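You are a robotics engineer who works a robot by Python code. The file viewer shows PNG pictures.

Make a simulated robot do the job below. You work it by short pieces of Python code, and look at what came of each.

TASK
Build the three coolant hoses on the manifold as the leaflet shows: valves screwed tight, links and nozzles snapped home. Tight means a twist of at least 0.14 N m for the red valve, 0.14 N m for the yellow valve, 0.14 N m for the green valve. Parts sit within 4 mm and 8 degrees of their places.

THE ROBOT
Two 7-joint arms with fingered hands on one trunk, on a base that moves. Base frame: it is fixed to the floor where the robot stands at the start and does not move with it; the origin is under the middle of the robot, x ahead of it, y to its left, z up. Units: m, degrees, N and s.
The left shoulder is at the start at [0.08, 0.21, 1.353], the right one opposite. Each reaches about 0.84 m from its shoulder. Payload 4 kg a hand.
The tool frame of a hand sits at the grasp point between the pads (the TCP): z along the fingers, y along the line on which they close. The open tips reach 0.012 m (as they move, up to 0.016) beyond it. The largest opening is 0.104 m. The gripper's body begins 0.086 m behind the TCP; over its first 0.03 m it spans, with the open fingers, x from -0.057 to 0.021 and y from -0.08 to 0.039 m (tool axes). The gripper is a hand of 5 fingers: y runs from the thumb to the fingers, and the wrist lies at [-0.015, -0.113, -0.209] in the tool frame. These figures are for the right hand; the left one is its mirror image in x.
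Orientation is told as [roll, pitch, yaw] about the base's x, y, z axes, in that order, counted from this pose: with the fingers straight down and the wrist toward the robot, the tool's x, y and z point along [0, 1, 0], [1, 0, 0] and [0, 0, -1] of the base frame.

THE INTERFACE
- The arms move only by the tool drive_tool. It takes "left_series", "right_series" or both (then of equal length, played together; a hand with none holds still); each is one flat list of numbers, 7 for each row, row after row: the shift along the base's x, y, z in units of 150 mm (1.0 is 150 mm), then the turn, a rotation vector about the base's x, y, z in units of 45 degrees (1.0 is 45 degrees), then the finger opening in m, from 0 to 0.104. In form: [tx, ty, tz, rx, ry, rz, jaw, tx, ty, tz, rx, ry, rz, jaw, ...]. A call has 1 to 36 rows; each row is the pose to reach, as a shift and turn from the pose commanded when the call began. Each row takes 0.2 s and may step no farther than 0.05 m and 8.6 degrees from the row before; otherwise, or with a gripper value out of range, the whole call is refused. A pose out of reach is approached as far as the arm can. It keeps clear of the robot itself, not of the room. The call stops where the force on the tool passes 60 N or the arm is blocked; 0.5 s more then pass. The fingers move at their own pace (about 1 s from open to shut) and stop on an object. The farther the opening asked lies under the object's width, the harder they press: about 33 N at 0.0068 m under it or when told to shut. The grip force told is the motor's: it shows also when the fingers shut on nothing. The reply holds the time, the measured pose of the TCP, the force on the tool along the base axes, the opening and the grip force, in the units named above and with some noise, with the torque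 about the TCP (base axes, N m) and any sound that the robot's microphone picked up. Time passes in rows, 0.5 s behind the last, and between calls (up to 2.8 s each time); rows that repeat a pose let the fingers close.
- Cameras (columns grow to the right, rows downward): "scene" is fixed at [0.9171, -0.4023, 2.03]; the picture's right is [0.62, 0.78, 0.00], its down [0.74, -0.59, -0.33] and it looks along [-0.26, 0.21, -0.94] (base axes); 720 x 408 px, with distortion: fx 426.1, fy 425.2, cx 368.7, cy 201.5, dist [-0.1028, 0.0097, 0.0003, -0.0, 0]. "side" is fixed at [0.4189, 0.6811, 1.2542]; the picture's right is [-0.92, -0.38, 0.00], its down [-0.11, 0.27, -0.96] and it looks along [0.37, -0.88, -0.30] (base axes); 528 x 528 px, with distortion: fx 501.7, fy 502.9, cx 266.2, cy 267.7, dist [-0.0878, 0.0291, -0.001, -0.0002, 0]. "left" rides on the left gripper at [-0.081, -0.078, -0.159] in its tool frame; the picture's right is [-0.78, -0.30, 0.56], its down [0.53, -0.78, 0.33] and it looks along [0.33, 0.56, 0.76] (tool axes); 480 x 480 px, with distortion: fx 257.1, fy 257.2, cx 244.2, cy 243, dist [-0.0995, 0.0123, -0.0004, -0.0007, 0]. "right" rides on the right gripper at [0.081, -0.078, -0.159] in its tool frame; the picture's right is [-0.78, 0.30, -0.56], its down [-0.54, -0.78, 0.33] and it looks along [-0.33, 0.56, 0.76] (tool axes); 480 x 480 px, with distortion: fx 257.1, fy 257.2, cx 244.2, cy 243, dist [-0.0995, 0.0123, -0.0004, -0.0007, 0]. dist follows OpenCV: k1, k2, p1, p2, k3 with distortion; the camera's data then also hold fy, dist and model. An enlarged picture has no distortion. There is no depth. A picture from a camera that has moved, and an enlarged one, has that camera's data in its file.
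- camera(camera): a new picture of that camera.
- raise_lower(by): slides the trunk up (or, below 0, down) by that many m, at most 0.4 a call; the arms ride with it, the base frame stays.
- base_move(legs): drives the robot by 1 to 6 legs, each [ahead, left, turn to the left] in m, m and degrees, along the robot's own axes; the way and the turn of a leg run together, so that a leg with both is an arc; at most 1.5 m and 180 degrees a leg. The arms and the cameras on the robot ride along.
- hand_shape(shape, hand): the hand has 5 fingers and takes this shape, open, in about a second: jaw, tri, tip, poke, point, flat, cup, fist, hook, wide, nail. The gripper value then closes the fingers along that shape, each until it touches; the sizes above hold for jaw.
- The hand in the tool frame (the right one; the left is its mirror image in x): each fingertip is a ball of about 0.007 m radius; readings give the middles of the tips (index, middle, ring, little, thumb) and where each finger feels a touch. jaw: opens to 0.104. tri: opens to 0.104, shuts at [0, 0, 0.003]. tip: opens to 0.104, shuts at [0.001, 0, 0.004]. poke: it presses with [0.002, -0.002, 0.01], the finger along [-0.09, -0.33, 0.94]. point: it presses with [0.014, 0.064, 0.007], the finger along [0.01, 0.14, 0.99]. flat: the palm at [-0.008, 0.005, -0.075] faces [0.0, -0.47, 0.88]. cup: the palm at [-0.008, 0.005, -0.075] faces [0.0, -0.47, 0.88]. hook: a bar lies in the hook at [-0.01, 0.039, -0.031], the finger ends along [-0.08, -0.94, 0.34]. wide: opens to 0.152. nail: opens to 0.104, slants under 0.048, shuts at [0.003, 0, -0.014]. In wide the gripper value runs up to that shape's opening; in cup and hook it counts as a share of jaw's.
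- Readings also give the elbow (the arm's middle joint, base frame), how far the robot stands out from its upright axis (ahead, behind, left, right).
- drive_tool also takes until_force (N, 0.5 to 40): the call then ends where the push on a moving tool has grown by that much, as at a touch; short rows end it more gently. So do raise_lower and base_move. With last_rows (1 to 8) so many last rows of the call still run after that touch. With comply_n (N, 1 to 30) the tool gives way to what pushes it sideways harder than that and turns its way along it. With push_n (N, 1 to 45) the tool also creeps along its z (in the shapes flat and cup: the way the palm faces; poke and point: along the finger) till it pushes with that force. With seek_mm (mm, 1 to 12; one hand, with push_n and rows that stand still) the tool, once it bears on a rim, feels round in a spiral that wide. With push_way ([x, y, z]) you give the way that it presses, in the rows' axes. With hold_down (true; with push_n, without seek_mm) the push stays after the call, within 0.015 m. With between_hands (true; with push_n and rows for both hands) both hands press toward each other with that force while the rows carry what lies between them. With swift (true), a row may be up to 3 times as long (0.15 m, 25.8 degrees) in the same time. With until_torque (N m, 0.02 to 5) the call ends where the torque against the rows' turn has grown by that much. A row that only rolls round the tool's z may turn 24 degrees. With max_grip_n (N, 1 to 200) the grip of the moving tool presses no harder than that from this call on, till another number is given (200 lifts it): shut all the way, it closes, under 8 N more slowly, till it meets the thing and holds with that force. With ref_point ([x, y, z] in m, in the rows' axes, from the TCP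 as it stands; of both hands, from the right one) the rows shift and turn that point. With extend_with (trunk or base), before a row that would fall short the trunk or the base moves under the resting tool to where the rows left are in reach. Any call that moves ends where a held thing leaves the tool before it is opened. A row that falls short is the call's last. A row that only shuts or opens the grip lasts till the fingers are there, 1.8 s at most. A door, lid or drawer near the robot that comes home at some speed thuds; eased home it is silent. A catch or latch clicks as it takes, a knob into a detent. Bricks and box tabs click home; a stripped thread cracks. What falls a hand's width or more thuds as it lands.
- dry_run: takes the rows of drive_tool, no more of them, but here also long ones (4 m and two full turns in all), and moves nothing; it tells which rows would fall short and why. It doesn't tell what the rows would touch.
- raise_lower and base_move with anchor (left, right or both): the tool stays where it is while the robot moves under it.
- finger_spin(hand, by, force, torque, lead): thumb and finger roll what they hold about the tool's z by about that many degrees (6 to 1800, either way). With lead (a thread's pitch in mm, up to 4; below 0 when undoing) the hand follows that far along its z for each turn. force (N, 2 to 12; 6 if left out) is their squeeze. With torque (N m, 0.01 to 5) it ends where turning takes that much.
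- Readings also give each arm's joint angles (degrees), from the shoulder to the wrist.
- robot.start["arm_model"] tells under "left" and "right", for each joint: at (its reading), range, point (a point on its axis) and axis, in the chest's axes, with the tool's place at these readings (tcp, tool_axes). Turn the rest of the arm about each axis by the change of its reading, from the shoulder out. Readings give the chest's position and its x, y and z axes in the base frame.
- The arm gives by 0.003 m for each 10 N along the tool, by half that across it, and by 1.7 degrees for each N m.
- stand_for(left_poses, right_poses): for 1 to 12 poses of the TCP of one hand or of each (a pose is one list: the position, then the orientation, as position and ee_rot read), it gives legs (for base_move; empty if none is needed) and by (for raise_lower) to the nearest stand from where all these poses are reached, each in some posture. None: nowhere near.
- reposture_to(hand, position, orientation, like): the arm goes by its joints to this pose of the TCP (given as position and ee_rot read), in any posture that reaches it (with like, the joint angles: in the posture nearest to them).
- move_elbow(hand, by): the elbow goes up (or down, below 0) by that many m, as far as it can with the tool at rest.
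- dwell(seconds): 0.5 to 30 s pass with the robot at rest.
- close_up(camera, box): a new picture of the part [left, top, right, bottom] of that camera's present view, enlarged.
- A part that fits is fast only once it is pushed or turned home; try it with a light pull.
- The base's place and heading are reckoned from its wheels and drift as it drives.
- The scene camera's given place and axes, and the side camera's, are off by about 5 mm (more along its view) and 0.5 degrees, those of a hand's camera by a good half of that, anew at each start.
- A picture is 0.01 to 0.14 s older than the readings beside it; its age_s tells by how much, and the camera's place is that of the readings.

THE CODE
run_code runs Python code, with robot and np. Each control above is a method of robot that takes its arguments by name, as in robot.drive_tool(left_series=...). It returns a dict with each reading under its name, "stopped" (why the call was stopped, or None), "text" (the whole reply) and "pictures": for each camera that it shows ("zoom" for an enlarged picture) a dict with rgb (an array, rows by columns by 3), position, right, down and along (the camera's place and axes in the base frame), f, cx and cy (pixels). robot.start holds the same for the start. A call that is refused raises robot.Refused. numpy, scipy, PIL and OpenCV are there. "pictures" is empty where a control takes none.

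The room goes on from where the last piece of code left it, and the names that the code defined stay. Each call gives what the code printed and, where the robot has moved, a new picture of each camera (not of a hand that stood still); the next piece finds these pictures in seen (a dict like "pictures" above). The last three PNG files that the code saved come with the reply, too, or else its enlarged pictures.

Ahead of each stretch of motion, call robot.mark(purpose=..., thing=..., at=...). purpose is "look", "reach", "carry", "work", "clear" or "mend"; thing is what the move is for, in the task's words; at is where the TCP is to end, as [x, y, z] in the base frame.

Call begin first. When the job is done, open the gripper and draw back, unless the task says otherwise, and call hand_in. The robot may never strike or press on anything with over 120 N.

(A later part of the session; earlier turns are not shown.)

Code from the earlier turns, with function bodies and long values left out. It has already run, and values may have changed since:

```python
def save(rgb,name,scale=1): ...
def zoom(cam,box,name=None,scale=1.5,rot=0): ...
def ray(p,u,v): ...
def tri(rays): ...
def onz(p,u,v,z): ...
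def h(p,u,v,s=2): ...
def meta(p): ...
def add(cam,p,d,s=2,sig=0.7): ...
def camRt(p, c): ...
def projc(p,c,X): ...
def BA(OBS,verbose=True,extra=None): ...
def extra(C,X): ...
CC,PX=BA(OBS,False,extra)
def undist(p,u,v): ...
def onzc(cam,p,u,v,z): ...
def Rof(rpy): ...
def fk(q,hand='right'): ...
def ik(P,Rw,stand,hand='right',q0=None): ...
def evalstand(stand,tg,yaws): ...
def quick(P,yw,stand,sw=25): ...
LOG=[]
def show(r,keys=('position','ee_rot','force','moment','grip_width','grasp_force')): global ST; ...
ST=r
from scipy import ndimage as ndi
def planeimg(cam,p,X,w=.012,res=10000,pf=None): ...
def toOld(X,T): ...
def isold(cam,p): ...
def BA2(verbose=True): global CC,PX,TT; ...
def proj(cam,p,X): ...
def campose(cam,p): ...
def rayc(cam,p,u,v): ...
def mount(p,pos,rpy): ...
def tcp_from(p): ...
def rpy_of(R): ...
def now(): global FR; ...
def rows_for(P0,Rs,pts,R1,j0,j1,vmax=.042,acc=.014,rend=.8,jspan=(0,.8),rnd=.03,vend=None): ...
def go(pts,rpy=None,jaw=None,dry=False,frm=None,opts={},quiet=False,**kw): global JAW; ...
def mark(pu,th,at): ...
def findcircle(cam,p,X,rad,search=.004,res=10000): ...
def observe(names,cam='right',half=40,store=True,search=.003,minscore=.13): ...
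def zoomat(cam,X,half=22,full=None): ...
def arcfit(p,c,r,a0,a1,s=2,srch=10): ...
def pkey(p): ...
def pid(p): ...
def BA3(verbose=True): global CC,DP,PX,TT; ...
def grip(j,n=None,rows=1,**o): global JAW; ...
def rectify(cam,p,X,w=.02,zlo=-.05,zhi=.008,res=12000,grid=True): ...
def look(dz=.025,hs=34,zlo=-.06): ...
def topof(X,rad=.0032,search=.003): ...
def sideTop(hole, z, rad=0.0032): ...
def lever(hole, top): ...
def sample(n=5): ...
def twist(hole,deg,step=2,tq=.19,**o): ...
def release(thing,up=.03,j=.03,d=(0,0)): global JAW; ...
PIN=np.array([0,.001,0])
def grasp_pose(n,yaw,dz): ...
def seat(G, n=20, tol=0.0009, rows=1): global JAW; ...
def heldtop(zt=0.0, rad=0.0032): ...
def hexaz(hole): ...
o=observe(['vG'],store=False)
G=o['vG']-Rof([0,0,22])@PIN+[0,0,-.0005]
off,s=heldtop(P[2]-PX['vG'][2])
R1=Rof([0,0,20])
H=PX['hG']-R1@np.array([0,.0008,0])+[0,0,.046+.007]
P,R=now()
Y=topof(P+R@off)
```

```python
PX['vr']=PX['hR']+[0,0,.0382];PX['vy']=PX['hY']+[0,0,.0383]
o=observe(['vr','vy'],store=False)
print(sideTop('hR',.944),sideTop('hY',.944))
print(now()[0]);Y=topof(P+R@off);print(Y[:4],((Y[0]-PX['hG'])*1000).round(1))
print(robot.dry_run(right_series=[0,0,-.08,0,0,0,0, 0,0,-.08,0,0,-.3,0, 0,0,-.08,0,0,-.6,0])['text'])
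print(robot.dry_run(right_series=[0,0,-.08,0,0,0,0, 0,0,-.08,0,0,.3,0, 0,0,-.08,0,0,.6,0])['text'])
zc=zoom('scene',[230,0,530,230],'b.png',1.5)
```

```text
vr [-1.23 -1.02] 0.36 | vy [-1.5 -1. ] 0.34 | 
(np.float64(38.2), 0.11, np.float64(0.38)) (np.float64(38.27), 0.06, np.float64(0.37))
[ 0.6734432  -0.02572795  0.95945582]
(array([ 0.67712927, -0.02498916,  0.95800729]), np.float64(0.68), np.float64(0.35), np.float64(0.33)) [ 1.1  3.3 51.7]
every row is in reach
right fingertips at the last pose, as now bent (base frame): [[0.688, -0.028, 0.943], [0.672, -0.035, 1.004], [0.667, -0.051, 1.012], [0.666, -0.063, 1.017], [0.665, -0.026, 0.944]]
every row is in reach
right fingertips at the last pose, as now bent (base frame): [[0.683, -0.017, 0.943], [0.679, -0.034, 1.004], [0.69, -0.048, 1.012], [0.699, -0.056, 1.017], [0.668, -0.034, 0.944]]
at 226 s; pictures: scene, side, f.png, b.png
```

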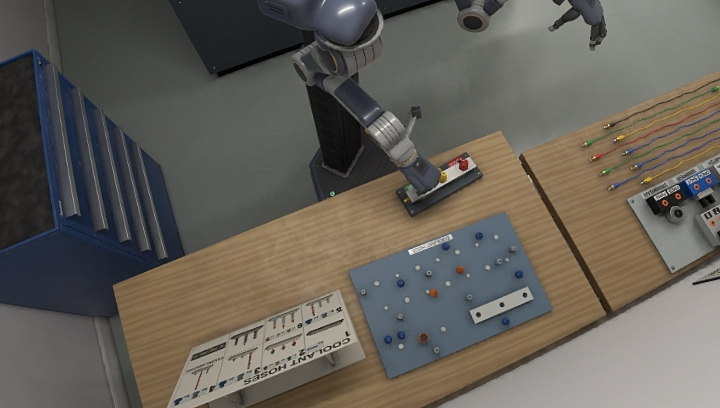

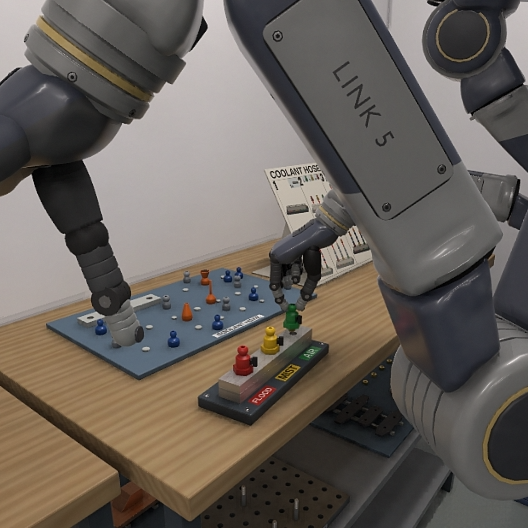

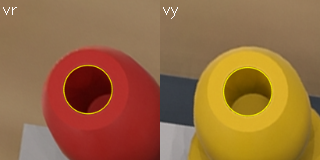

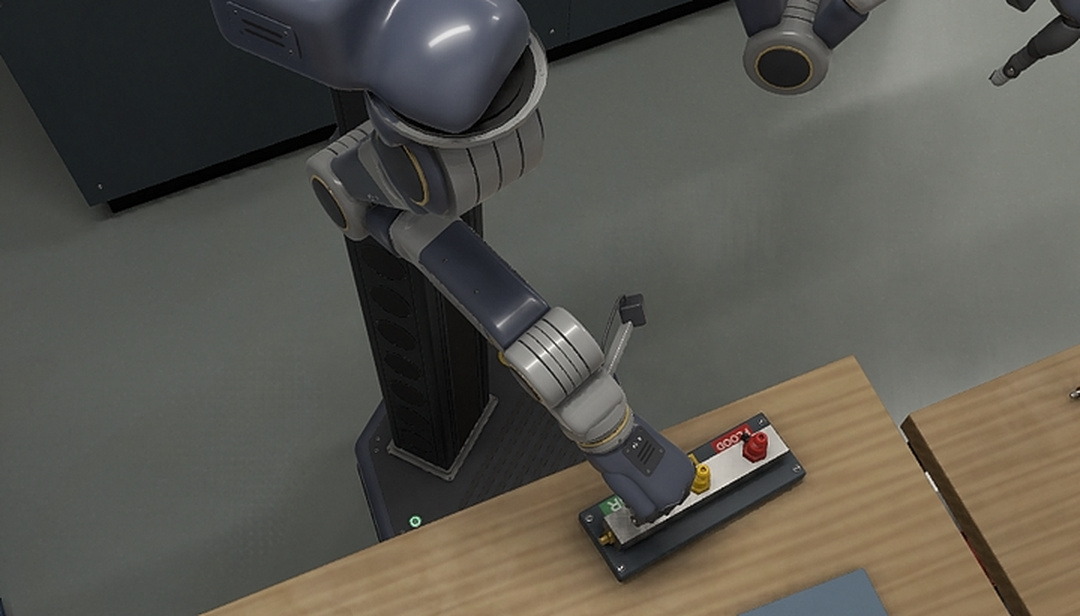

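```python
def topof(X,rad=.0032,search=.003,dl=np.zeros(3)):
    za=zoomat('right',X,40);zs=zoomat('side',X,25)
    Xa,sa,va=findcircle('right',za,X,rad,search);Xs,ss,vs=findcircle('side',zs,X+dl,rad,search+.003)
    o,d=rayc('right',za,*proj('right',za,Xa))
    Y,e=tri([(o+dl,d),rayc('side',zs,*proj('side',zs,Xs))])
    return Y,round(e[0]*1000,2),round(sa,2),round(ss,2),Xa,Xs
P,R=now();Y=topof(P+R@off,dl=np.array([.0014,.001,0]));e=Y[0]-PX['hG'];print(Y[1:4],(e*1000).round(1))
A=P+[-e[0]*.9,-e[1]*.8,-.003]
mark('carry','green valve',A-[0,0,.006])
go([A,A-[0,0,.011]],rnd=.002,vmax=.004,acc=.004,opts=dict(until_force=3))
t=sideTop('hG',.9485);print(t,'lever az',hexaz('hG'))
P,R=now()
if t[0]<43.5:
    mark('work','green valve',P-[0,0,.004])
    r=robot.finger_spin(hand='right',by=860,lead=1.65,force=8);show(r);JAW=r['right_grip_width']
    P,R=now();print(P.round(4),rpy_of(R).round(1));print(sideTop('hG',.945),'lever az',hexaz('hG'))
look()
```

```text
(np.float64(0.05), np.float64(0.35), np.float64(0.33)) [ 1.2  4.6 52.5]
t 227.1 stop: stopped in row 5 (right hand): the force on the tool changed by as much as was asked; the commanded pose now lies on the row's line, as far along as the tool got position=[0.6734, -0.0304, 0.9494] ee_rot=[-0.1, 0.0, 20.1] force=[-1.1, 0.3, 0.4] moment=[0.0, -0.01, 0.0] grip_width=0.0123 grasp_force=19.3
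   | right_touch: [[0.001, 0.0093, 0.0032], -, -, -, [0.0015, -0.0063, 0.0031]]
   | right joints allow a turn about the tool's z of: [0.0, -70.0]
   | stopped in row 5 (right hand): the force on the tool changed by as much as was asked; the commanded pose now lies on the row's line, as far along as the tool got
   at [ 0.6734 -0.0309  0.9503] [-1.000e-02 -1.000e-01  1.999e+01] err mm [ 1.  -1.5  4.8] q [25.9, -32.9, -0.7, 127.8, 13.9, -60.3, -24.2] elbow [0.2734, -0.0779, 1.1128] chest z 1.3531
(np.float64(42.44), 0.16, np.float64(0.33)) lever az 218.3
t 270.9 stop: None position=[0.6743, -0.0311, 0.9456] ee_rot=[-0.1, 0.1, 20.1] force=[0.3, 0.1, 0.0] moment=[0.02, -0.03, 0.01] grip_width=0.0196 grasp_force=0.0
   | fingers rolled: 857.0
   | strokes: 22
[ 0.6736 -0.0294  0.9466] [ 0.1 -0.  19.9]
(np.float64(38.32), 0.12, np.float64(0.34)) lever az 239.3
at 271 s; pictures: scene, right, side, a.png
```

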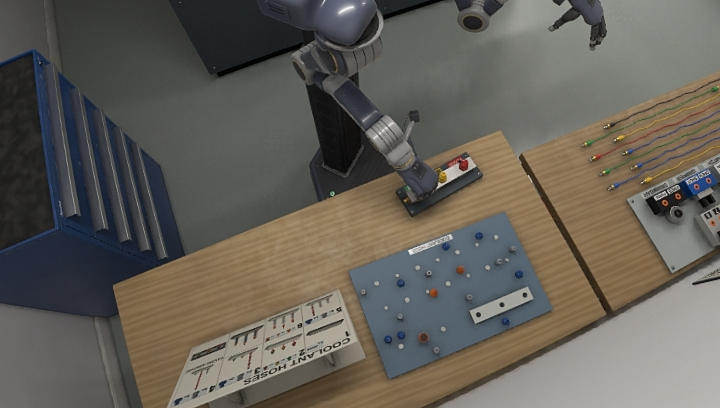

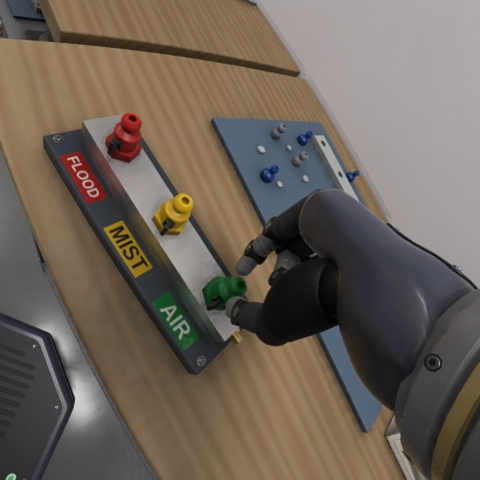

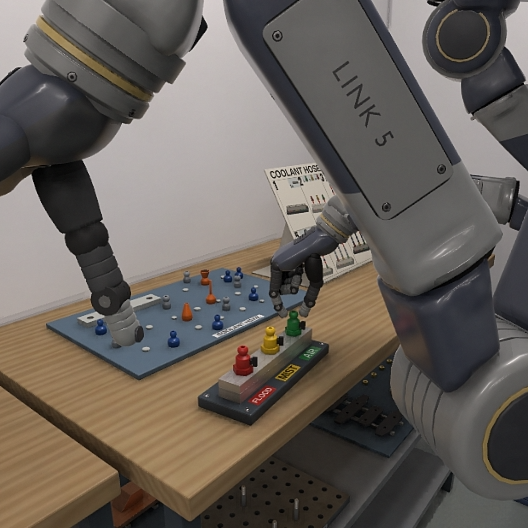

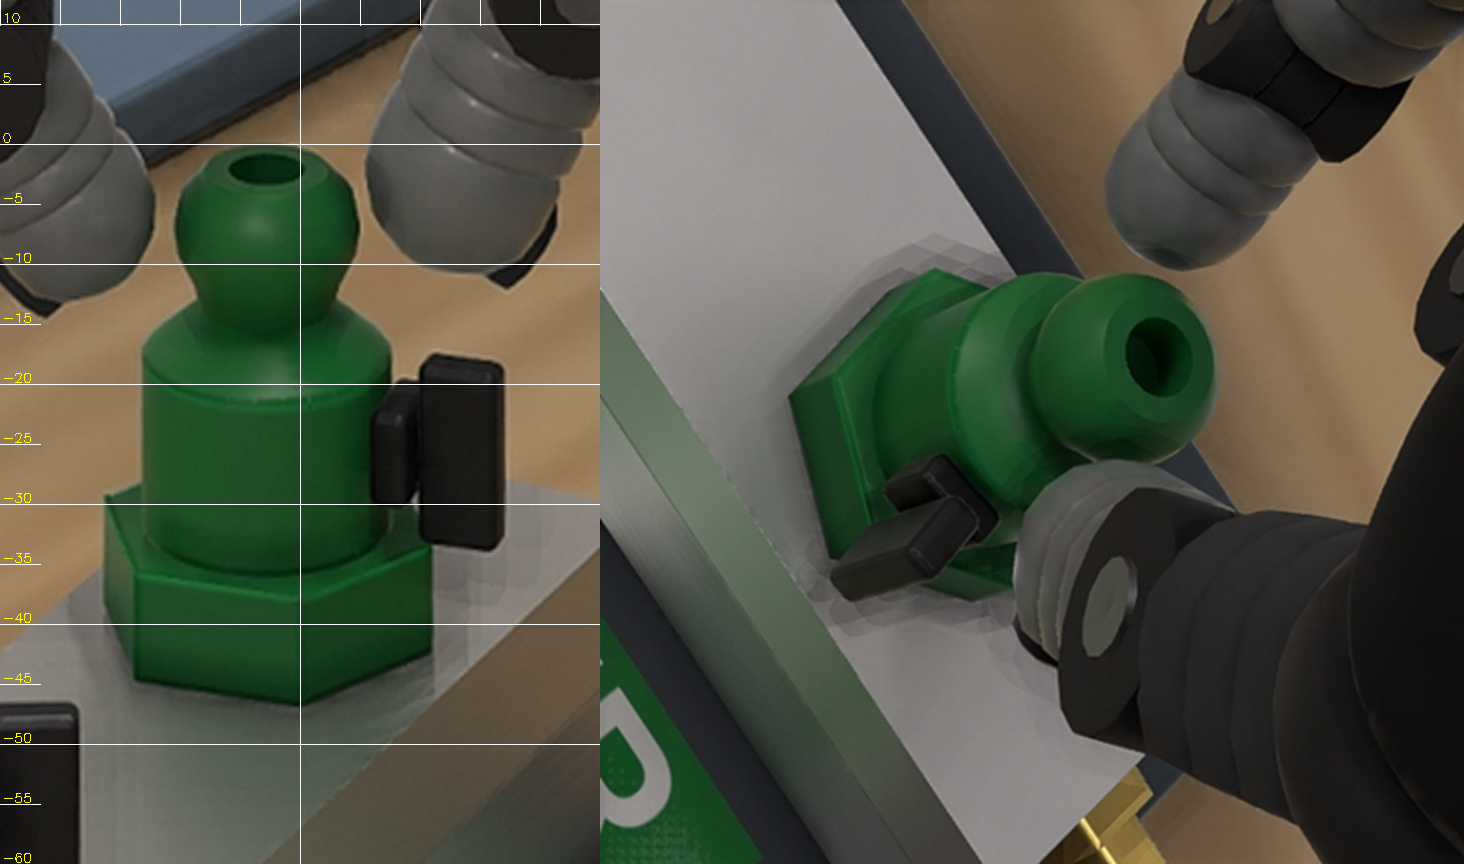

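```python
PX['vg']=PX['hG']+[0,0,.0383]
o=observe(['vg'],store=False)
G=o['vg']-Rof([0,0,46])@PIN+[0,0,-.0008]
mark('work','green valve',G)
go([G],[0,0,46],.024)
o=observe(['vg'],store=False);P,R=now()
G=o['vg']-R@PIN+[0,0,-.0008];print('err',(P-G)*1000)
seat(P+(G-P)*.7,33,rows=2)
twist('hG',36)
print('lever az',hexaz('hG')-60,sideTop('hG',.9445))
look()
```

```text
vg [-0.38 -0.2 ] 0.35 | 
t 272.3 stop: None position=[0.6763, -0.0305, 0.9438] ee_rot=[-0.4, 0.2, 46.3] force=[-0.1, 0.5, -0.3] moment=[0.01, 0.0, 0.03] grip_width=0.0249 grasp_force=0.1
   | right joints allow a turn about the tool's z of: [30.0, -50.0]
   at [ 0.6766 -0.0309  0.9434] [-0.26  0.14 46.18] err mm [ 1.6 -1.7 -0.4] q [17.2, -23.9, 14.9, 122.1, 35.0, -75.7, -53.4] elbow [0.3149, -0.0964, 1.0882] chest z 1.3531
vg [ 0.03 -1.35] 0.4 | 
err [ 1.22364897 -0.51527628 -0.44946826]
t 273.9 stop: None position=[0.6738, -0.0303, 0.9435] ee_rot=[-0.3, 0.1, 46.1] force=[-0.8, 0.9, 0.3] moment=[0.0, -0.02, -0.01] grip_width=0.0146 grasp_force=32.8
   | right_mean force: [0.51, 0.04, -0.05]
   | right_touch: [[0.0006, 0.0089, 0.003], -, -, -, [0.0009, -0.0069, 0.0018]]
   | right joints allow a turn about the tool's z of: [30.0, -50.0]
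   grasp err [-2.2 -0.2  0.9] tips [[0.0003, 0.0114, 0.0029], [0.0017, -0.011, 0.0012]]
t 279.2 stop: stopped in row 15 (right hand): the torque grew by the amount asked; the commanded pose is now the measured one position=[0.6801, -0.0271, 0.9451] ee_rot=[-0.1, -0.2, 18.0] force=[13.2, 5.5, 0.1] moment=[0.06, -0.05, -0.04] grip_width=0.0117 grasp_force=31.1
   | right_touch: [[0.001, 0.0009, 0.0041], -, -, -, -]
   | right joints allow a turn about the tool's z of: [0.0, -80.0]
   | stopped in row 15 (right hand): the torque grew by the amount asked; the commanded pose is now the measured one
   turned -28.249983471447013 moved [6.1 5.4 2.3] [0.0019, 0.0028, 0.0004] [0.0139, 0.0159, -0.0119]
lever az 168.8 (np.float64(35.31), -4.14, np.float64(0.17))
at 281 s; pictures: scene, right, side, f.png, a.png
```

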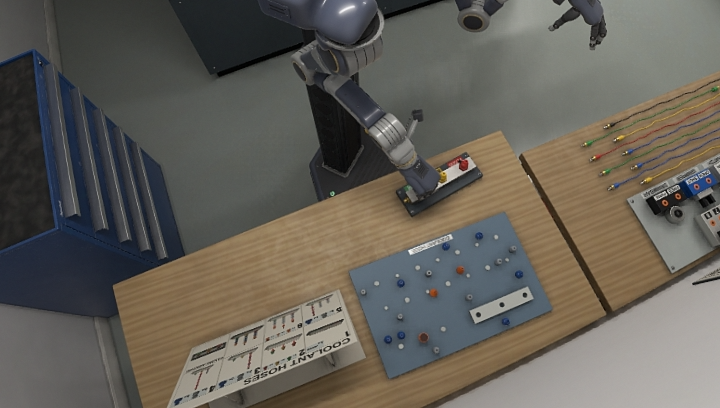

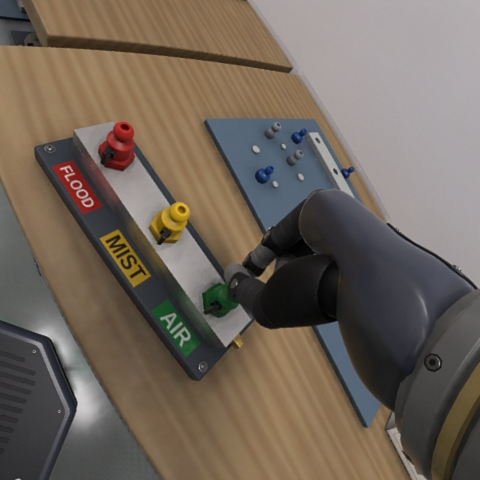

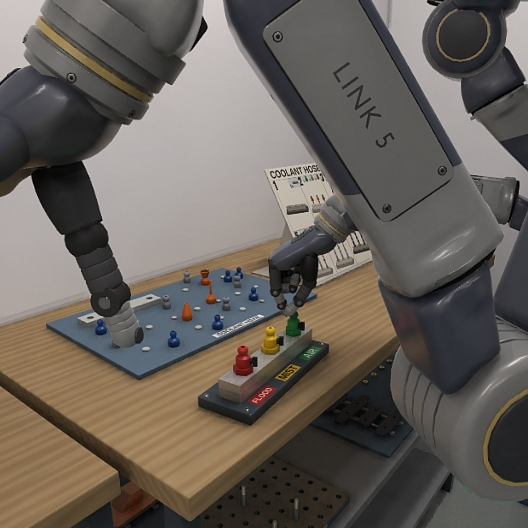

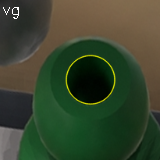

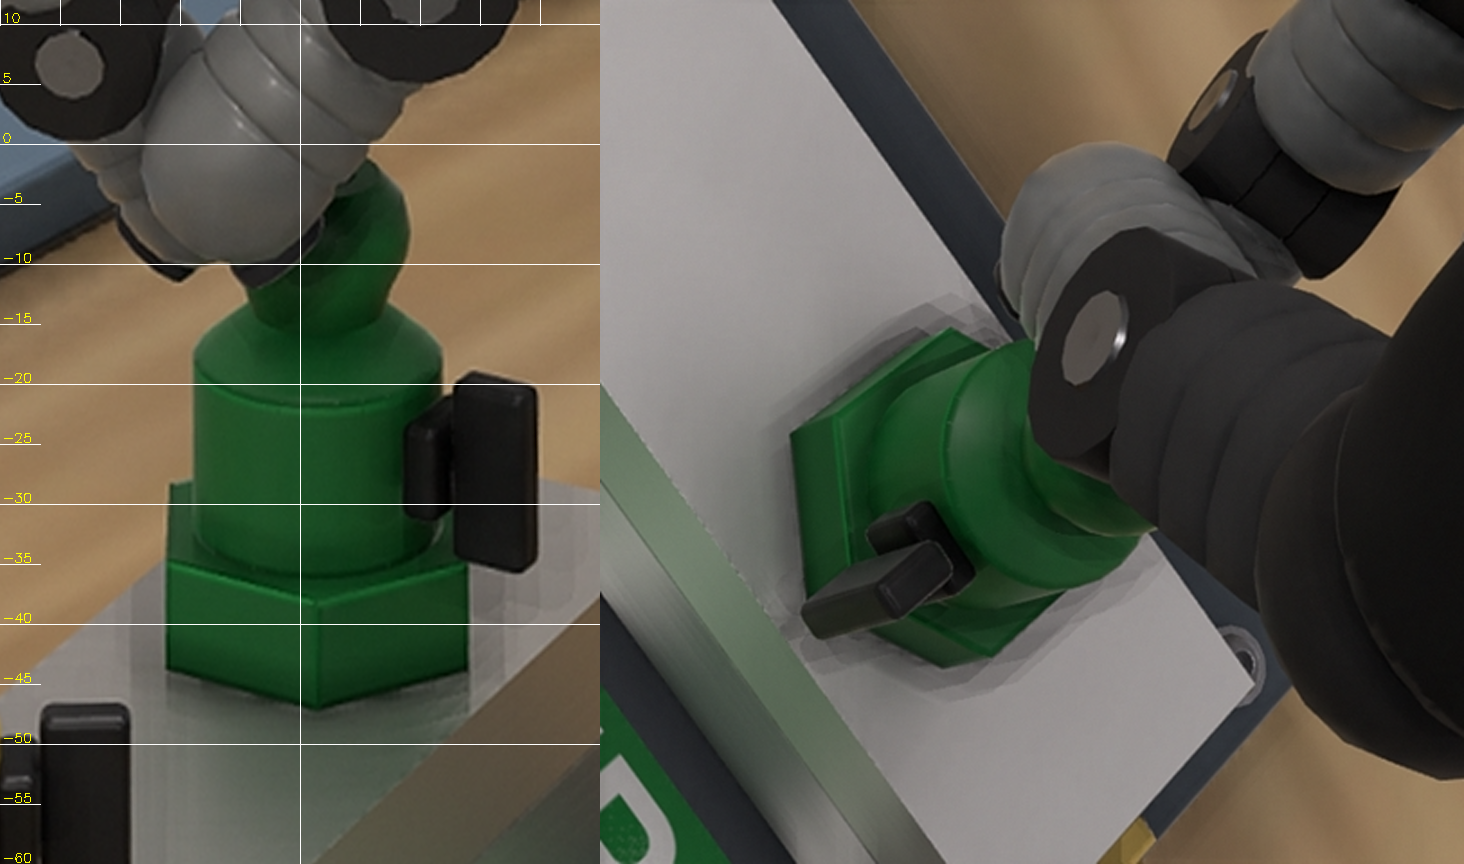

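```python
P,R=now();G=PX['vg']+[-.0003,-.001,0]-Rof([0,0,46])@PIN+[0,0,-.0035]
mark('mend','green valve',G)
JAW=.01
go([P+[-.002,-.001,.022],G+[0,0,.02]],[0,0,46],.028,acc=.007,rnd=.008,jspan=(0,.7))
print(ST['right_fingertips'],ST.get('right_touch'))
o=observe(['vg'],store=False)
G=o['vg']-Rof([0,0,46])@PIN+[0,0,-.0035]
assert ST['right_fingertips'][4][1]<-.017
go([G],[0,0,46],.024,acc=.008)
o=observe(['vg'],store=False);P,R=now()
G=o['vg']-R@PIN+[0,0,-.0035];print('err',(P-G)*1000)
seat(P+(G-P)*.5,33,rows=2)
look()
```

```text
t 282.5 stop: None position=[0.6733, -0.0342, 0.9567] ee_rot=[0.1, 0.3, 46.2] force=[-0.5, -0.6, 0.0] moment=[0.03, 0.0, -0.01] grip_width=0.0286 grasp_force=0.1
   | right joints allow a turn about the tool's z of: [30.0, -40.0]
   at [ 0.6723 -0.034   0.957 ] [4.000e-02 5.200e-01 4.624e+01] err mm [-2.8 -3.9 -4.1] q [17.0, -23.3, 16.3, 124.5, 35.3, -79.0, -52.3] elbow [0.319, -0.096, 1.0859] chest z 1.3541
[[-0.0001, 0.022, 0.0036], [-0.0086, -0.0047, -0.0468], [-0.0249, -0.0068, -0.0563], [-0.0359, -0.0073, -0.0626], [0.0005, -0.0222, 0.0029]] None
vg [-1.75 -1.7 ] 0.39 | 
t 283.5 stop: None position=[0.6742, -0.0304, 0.9386] ee_rot=[0.1, 0.0, 45.7] force=[0.1, 0.7, 0.5] moment=[0.0, 0.01, -0.02] grip_width=0.021 grasp_force=0.1
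   | right joints allow a turn about the tool's z of: [30.0, -50.0]
   at [ 0.6725 -0.0291  0.941 ] [ 0.22  0.13 45.79] err mm [-1.1  1.6 -0.1] q [16.9, -24.7, 15.1, 121.8, 35.4, -74.7, -53.1] elbow [0.3115, -0.0957, 1.0888] chest z 1.3541
vg [-2.  0.] 0.4 | 
err [-0.88734488 -0.08463002 -0.11333064]
t 285.0 stop: None position=[0.6754, -0.0307, 0.9384] ee_rot=[0.1, -0.1, 45.6] force=[1.3, 0.0, 0.5] moment=[0.13, -0.1, -0.02] grip_width=0.0065 grasp_force=32.8
   | right_mean force: [1.21, 0.56, 0.0]
   | right_touch: [[0.0013, 0.0077, 0.0049], -, -, -, [0.0009, -0.0073, 0.0011]]
   | right joints allow a turn about the tool's z of: [30.0, -50.0]
   grasp err [ 1.4 -0.6 -2.1] tips [[0.0013, 0.0104, 0.0039], [-0.0009, -0.0113, 0.0019]]
at 285 s; pictures: scene, right, side, f.png, a.png
```

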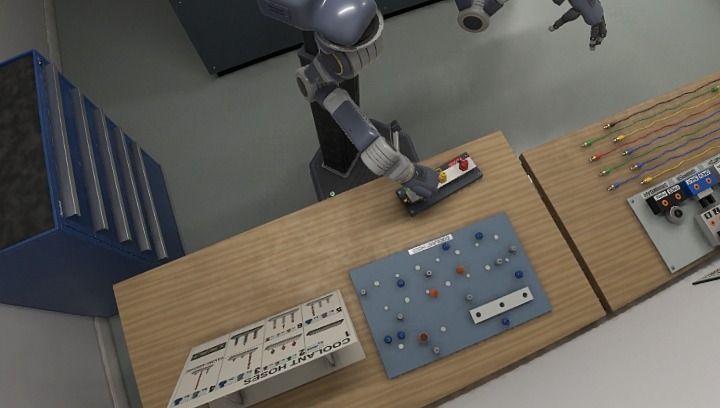

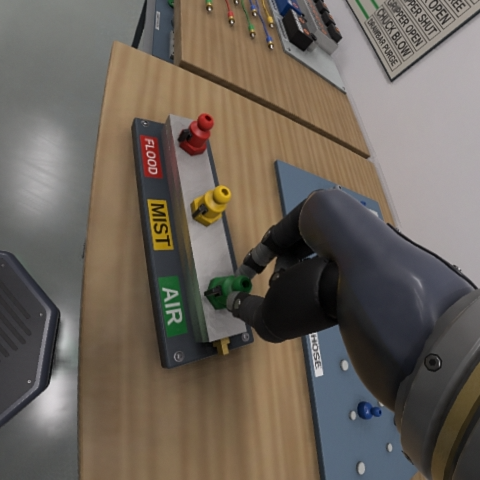

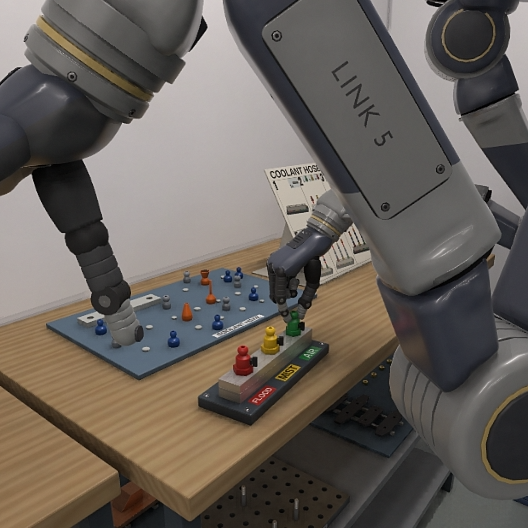

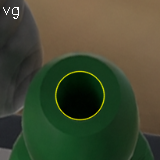

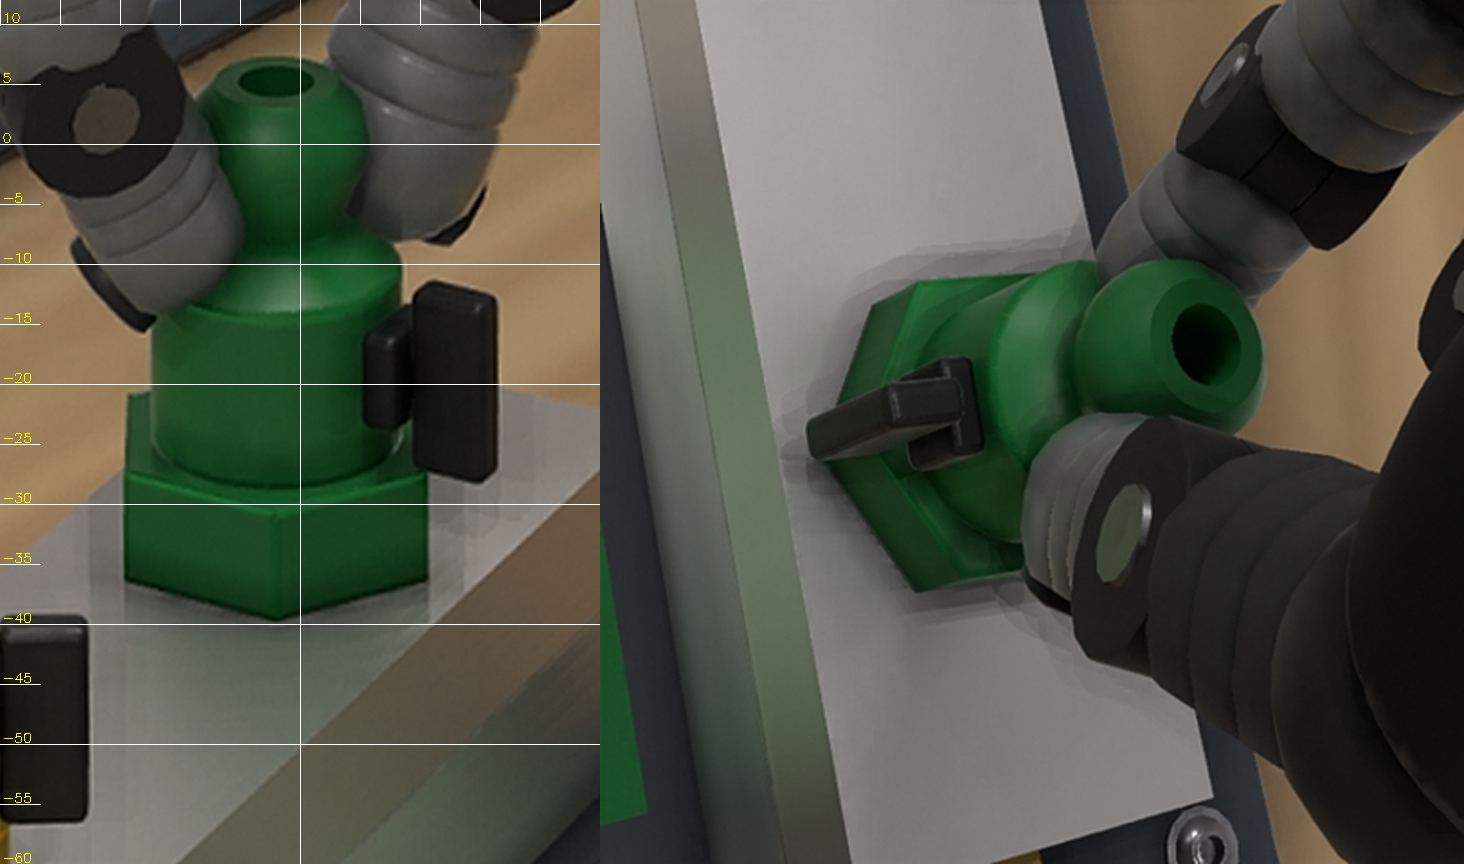

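```python
mark('work','green valve',now()[0])
twist('hG',26,tq=.18)
print('lever az',hexaz('hG')-60,sideTop('hG',.9445))
look()
```

```text
t 288.7 stop: None position=[0.6744, -0.029, 0.9388] ee_rot=[0.1, 0.1, 19.9] force=[1.9, 2.4, 1.1] moment=[0.15, -0.09, 0.18] grip_width=0.0055 grasp_force=32.5
   | right_touch: [[0.0013, 0.0078, 0.0046], -, -, -, [-0.0028, -0.0064, 0.0014]]
   | right joints allow a turn about the tool's z of: [0.0, -80.0]
   turned -25.707724958243908 moved [-0.9  1.1  1.2] [0.0025, 0.0113, 0.0035] [-0.0028, -0.0115, 0.0012]
lever az 168.8 (np.float64(38.3), -0.01, np.float64(0.32))
at 289 s; pictures: scene, right, side, a.png
```

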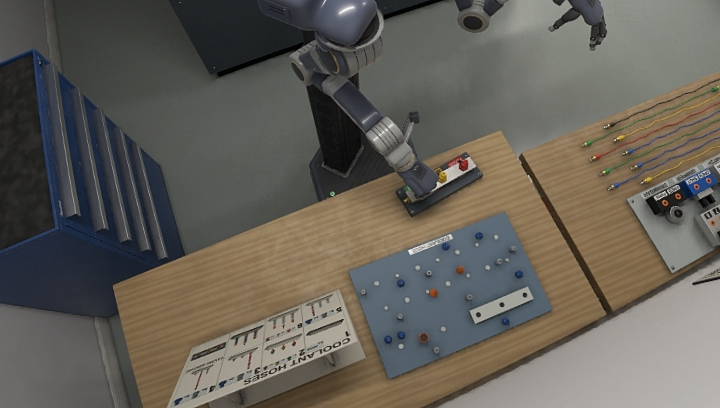

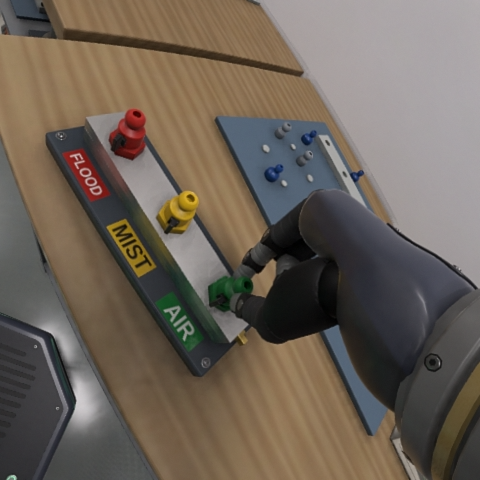

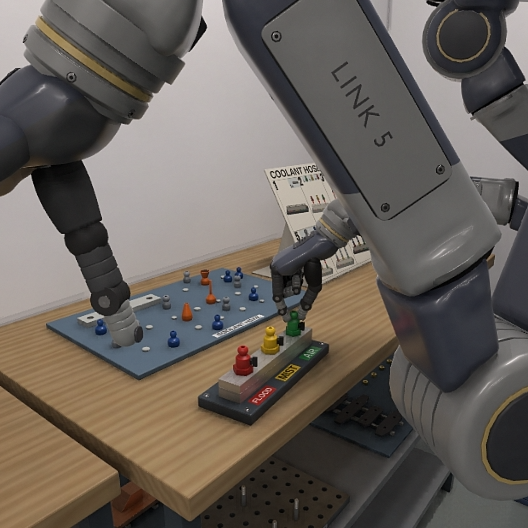

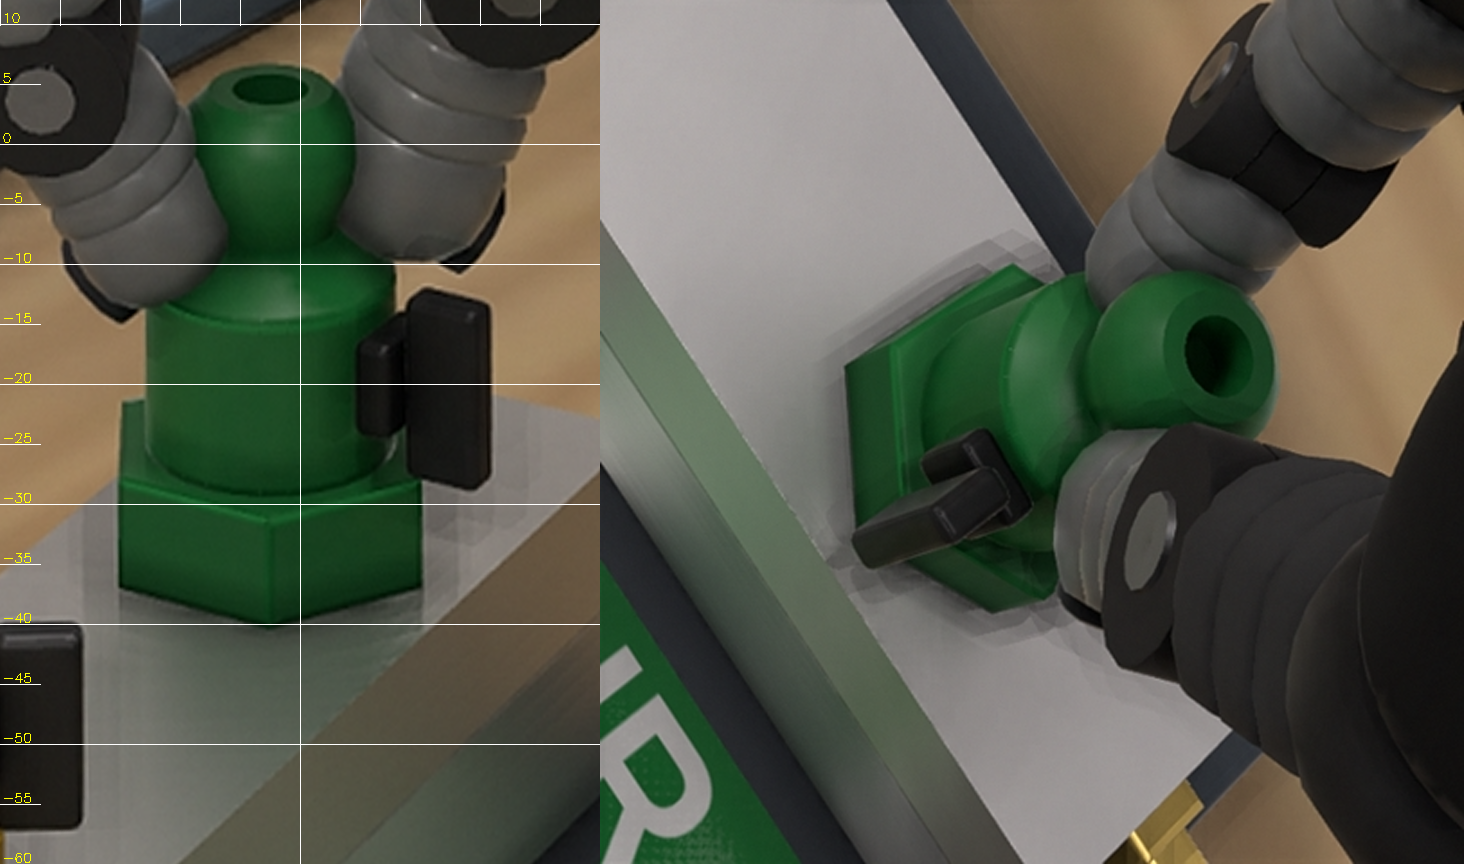

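```python
M,F=sample(4);P,R=now();print('about the axis',M[2]+np.cross(np.array(ST['right_position'])-PX['hG'],F)[2])
print([l['right_moment'][2] for l in LOG if abs(l['right_grasp_force'])<1])
```

```text
moment [ 0.135 -0.118  0.22 ] force [ 1.9  2.  -0.1] grip 32.9 0.0057 [[0.0011, 0.0079, 0.0036], None, None, None, [0.0003, -0.0071, 0.0014]]
about the axis 0.21804697431885248
[0.01, -0.01, 0.03, 0.01, 0.13, -0.02, 0.04, 0.01, 0.01, -0.03, -0.03, -0.01, 0.01, 0.03, -0.01, -0.02]
at 291 s; pictures: scene, side
```

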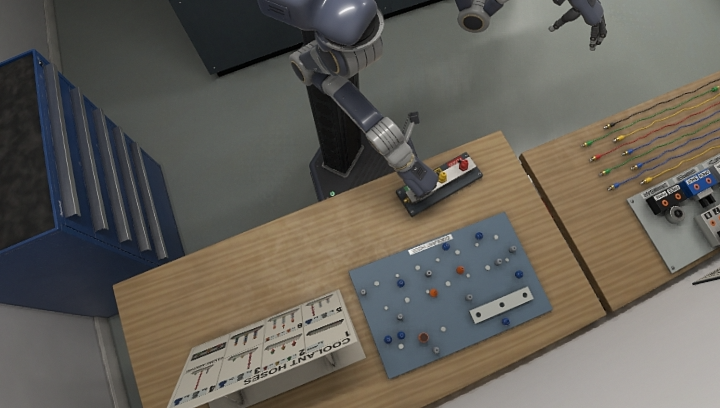

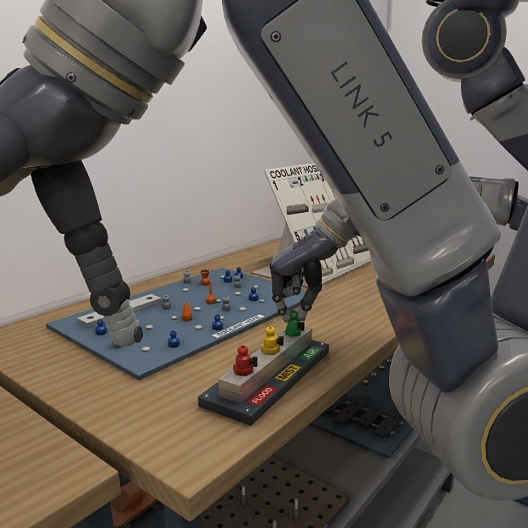

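```python
G=grasp_pose('b2',-5,-.003)
P,R=now();go([P+[0,0,.035],G+[0,0,.06],G],[0,0,-5],.023,dry=True)
release('green valve',.034)
mark('reach','blue link',G)
go([G+[0,0,.075],G],[0,0,-5],.023,rnd=.04,vend=.008)
o=observe(['b2'],store=False);P,R=now()
G=o['b2']-R@PIN+[0,0,-.003];print('err',(P-G)*1000)
za,zs=look(dz=.012,hs=26,zlo=-.04)
```

```text
15 every row is in reach
right fingertips at the last pose, as now bent (base frame): [[1.102, -0.079, 0.89], [1.088, -0.087, 0.953], [1.085, -0.104, 0.959], [1.082, -0.116, 0.966], [1.08, -0.08, 0.892]]
t 292.7 stop: None position=[0.6734, -0.0313, 0.9755] ee_rot=[-0.1, 0.3, 19.7] force=[-0.4, 0.8, 0.4] moment=[0.01, 0.01, -0.03] grip_width=0.0313 grasp_force=0.0
   | right joints allow a turn about the tool's z of: [0.0, -70.0]
t 297.0 stop: None position=[1.093, -0.0801, 0.8917] ee_rot=[-0.2, -0.1, -4.9] force=[0.4, 0.2, -0.3] moment=[0.01, 0.02, 0.0] grip_width=0.0218 grasp_force=0.1
   | right joints allow a turn about the tool's z of: [30.0, -30.0]
   at [ 1.0937 -0.0795  0.8921] [-0.1  -0.14 -4.84] err mm [ 2.4 -0.8 -1.3] q [24.8, 52.6, -1.4, 23.3, -3.8, -38.8, 7.8] elbow [0.6783, -0.0864, 1.1567] chest z 1.354
b2 [-0.25 -1.13] 0.37 | 
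err [ 2.65918085  0.37731496 -1.32664852]
at 297 s; pictures: scene, right, side, f.png, a.png
```

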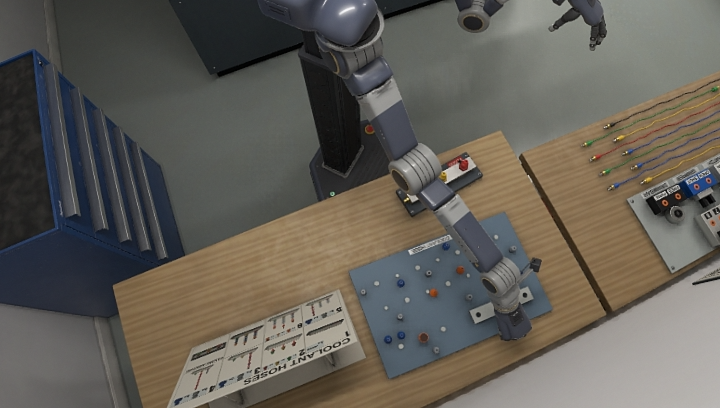

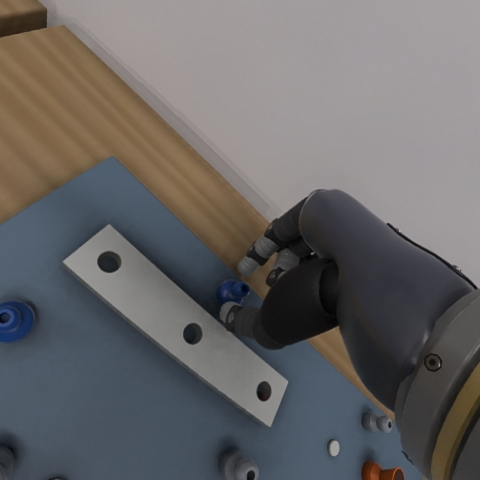

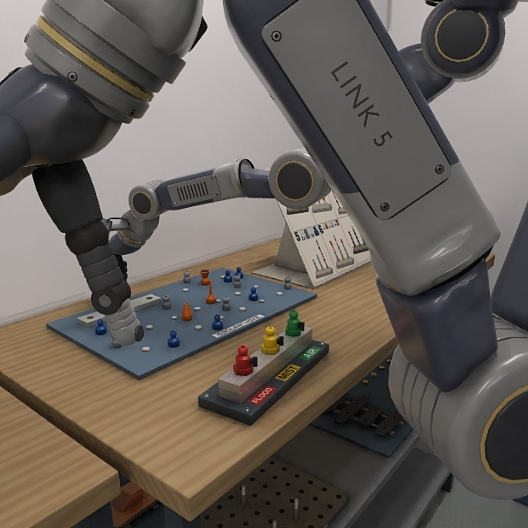

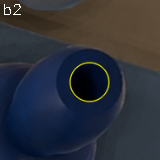

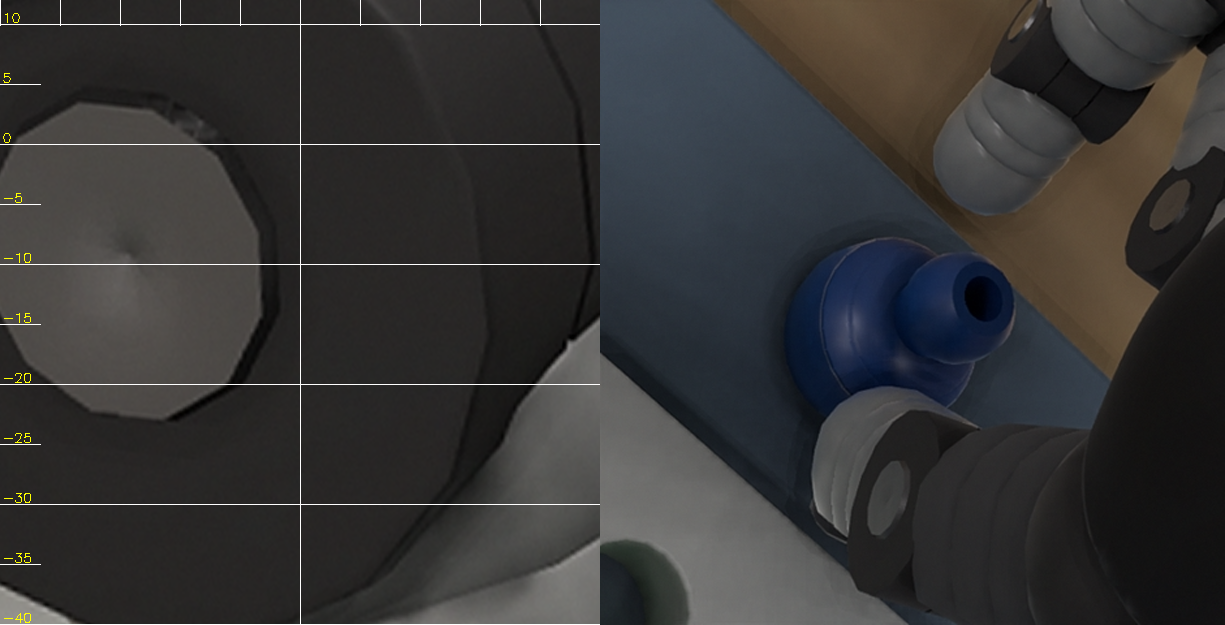

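```python
seat(P+(G-P)*[.8,.8,.5],25)
P,R=now();off,s=heldtop(P[2]-PX['b2'][2],.0024);print('top in tool',off*1000,s)
R1=Rof([0,0,28]);H=PX['vr']-R1@off+[0,0,.027+.005]
mark('carry','blue link',H-[0,0,.014])
go([P+[0,0,.11],H+[0,0,.035],H],[0,0,28],rnd=[.06,.025],acc=.011,vend=.008)
o=observe(['vy','vg'],store=False)
P,R=now();Y=topof(P+R@off,.0024);print(Y[1:4],((Y[0]-PX['vr'])*1000).round(1),'in tool',(R.T@(Y[0]-P)*1000).round(1))
za,zs=look(dz=.02,hs=32,zlo=-.055)
```

```text
t 298.3 stop: None position=[1.0919, -0.0808, 0.8926] ee_rot=[-0.2, -0.1, -4.9] force=[0.7, 0.1, 0.8] moment=[-0.02, 0.02, 0.02] grip_width=0.0103 grasp_force=25.0
   | right_touch: [[0.0023, 0.0054, 0.0033], -, -, -, [0.0011, -0.0059, 0.0017]]
   | right joints allow a turn about the tool's z of: [30.0, -30.0]
   grasp err [ 0.2 -0.7  0.7] tips [[0.0013, 0.0091, 0.0032], [-0.0009, -0.0102, 0.0017]]
top in tool [ 0.63940129  1.72278347 -3.01065119] 0.3632853114266869
t 302.8 stop: None position=[0.695, 0.1185, 0.9732] ee_rot=[-0.1, 0.0, 28.2] force=[-0.3, -0.9, 0.0] moment=[0.01, -0.01, 0.0] grip_width=0.0098 grasp_force=24.8
   | right_touch: [[0.0022, 0.006, 0.0037], -, -, -, [0.0014, -0.005, 0.0005]]
   | right joints allow a turn about the tool's z of: [60.0, -100.0]
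   at [0.6953 0.1196 0.9739] [-2.00e-02 -3.00e-02  2.81e+01] err mm [-0.8  0.8  0.4] q [3.0, -11.6, -18.5, 120.4, -10.4, -72.8, 10.0] elbow [0.3813, -0.1189, 1.0609] chest z 1.3538
vy [ 0.38 -1.2 ] 0.37 | vg [ 0.43 -1.4 ] 0.46 | 
(np.float64(0.12), np.float64(0.4), np.float64(0.32)) [-1.5  3.  33.6] in tool [ 2.9  2.1 -4.1]
at 303 s; pictures: scene, right, side, f.png, a.png
```

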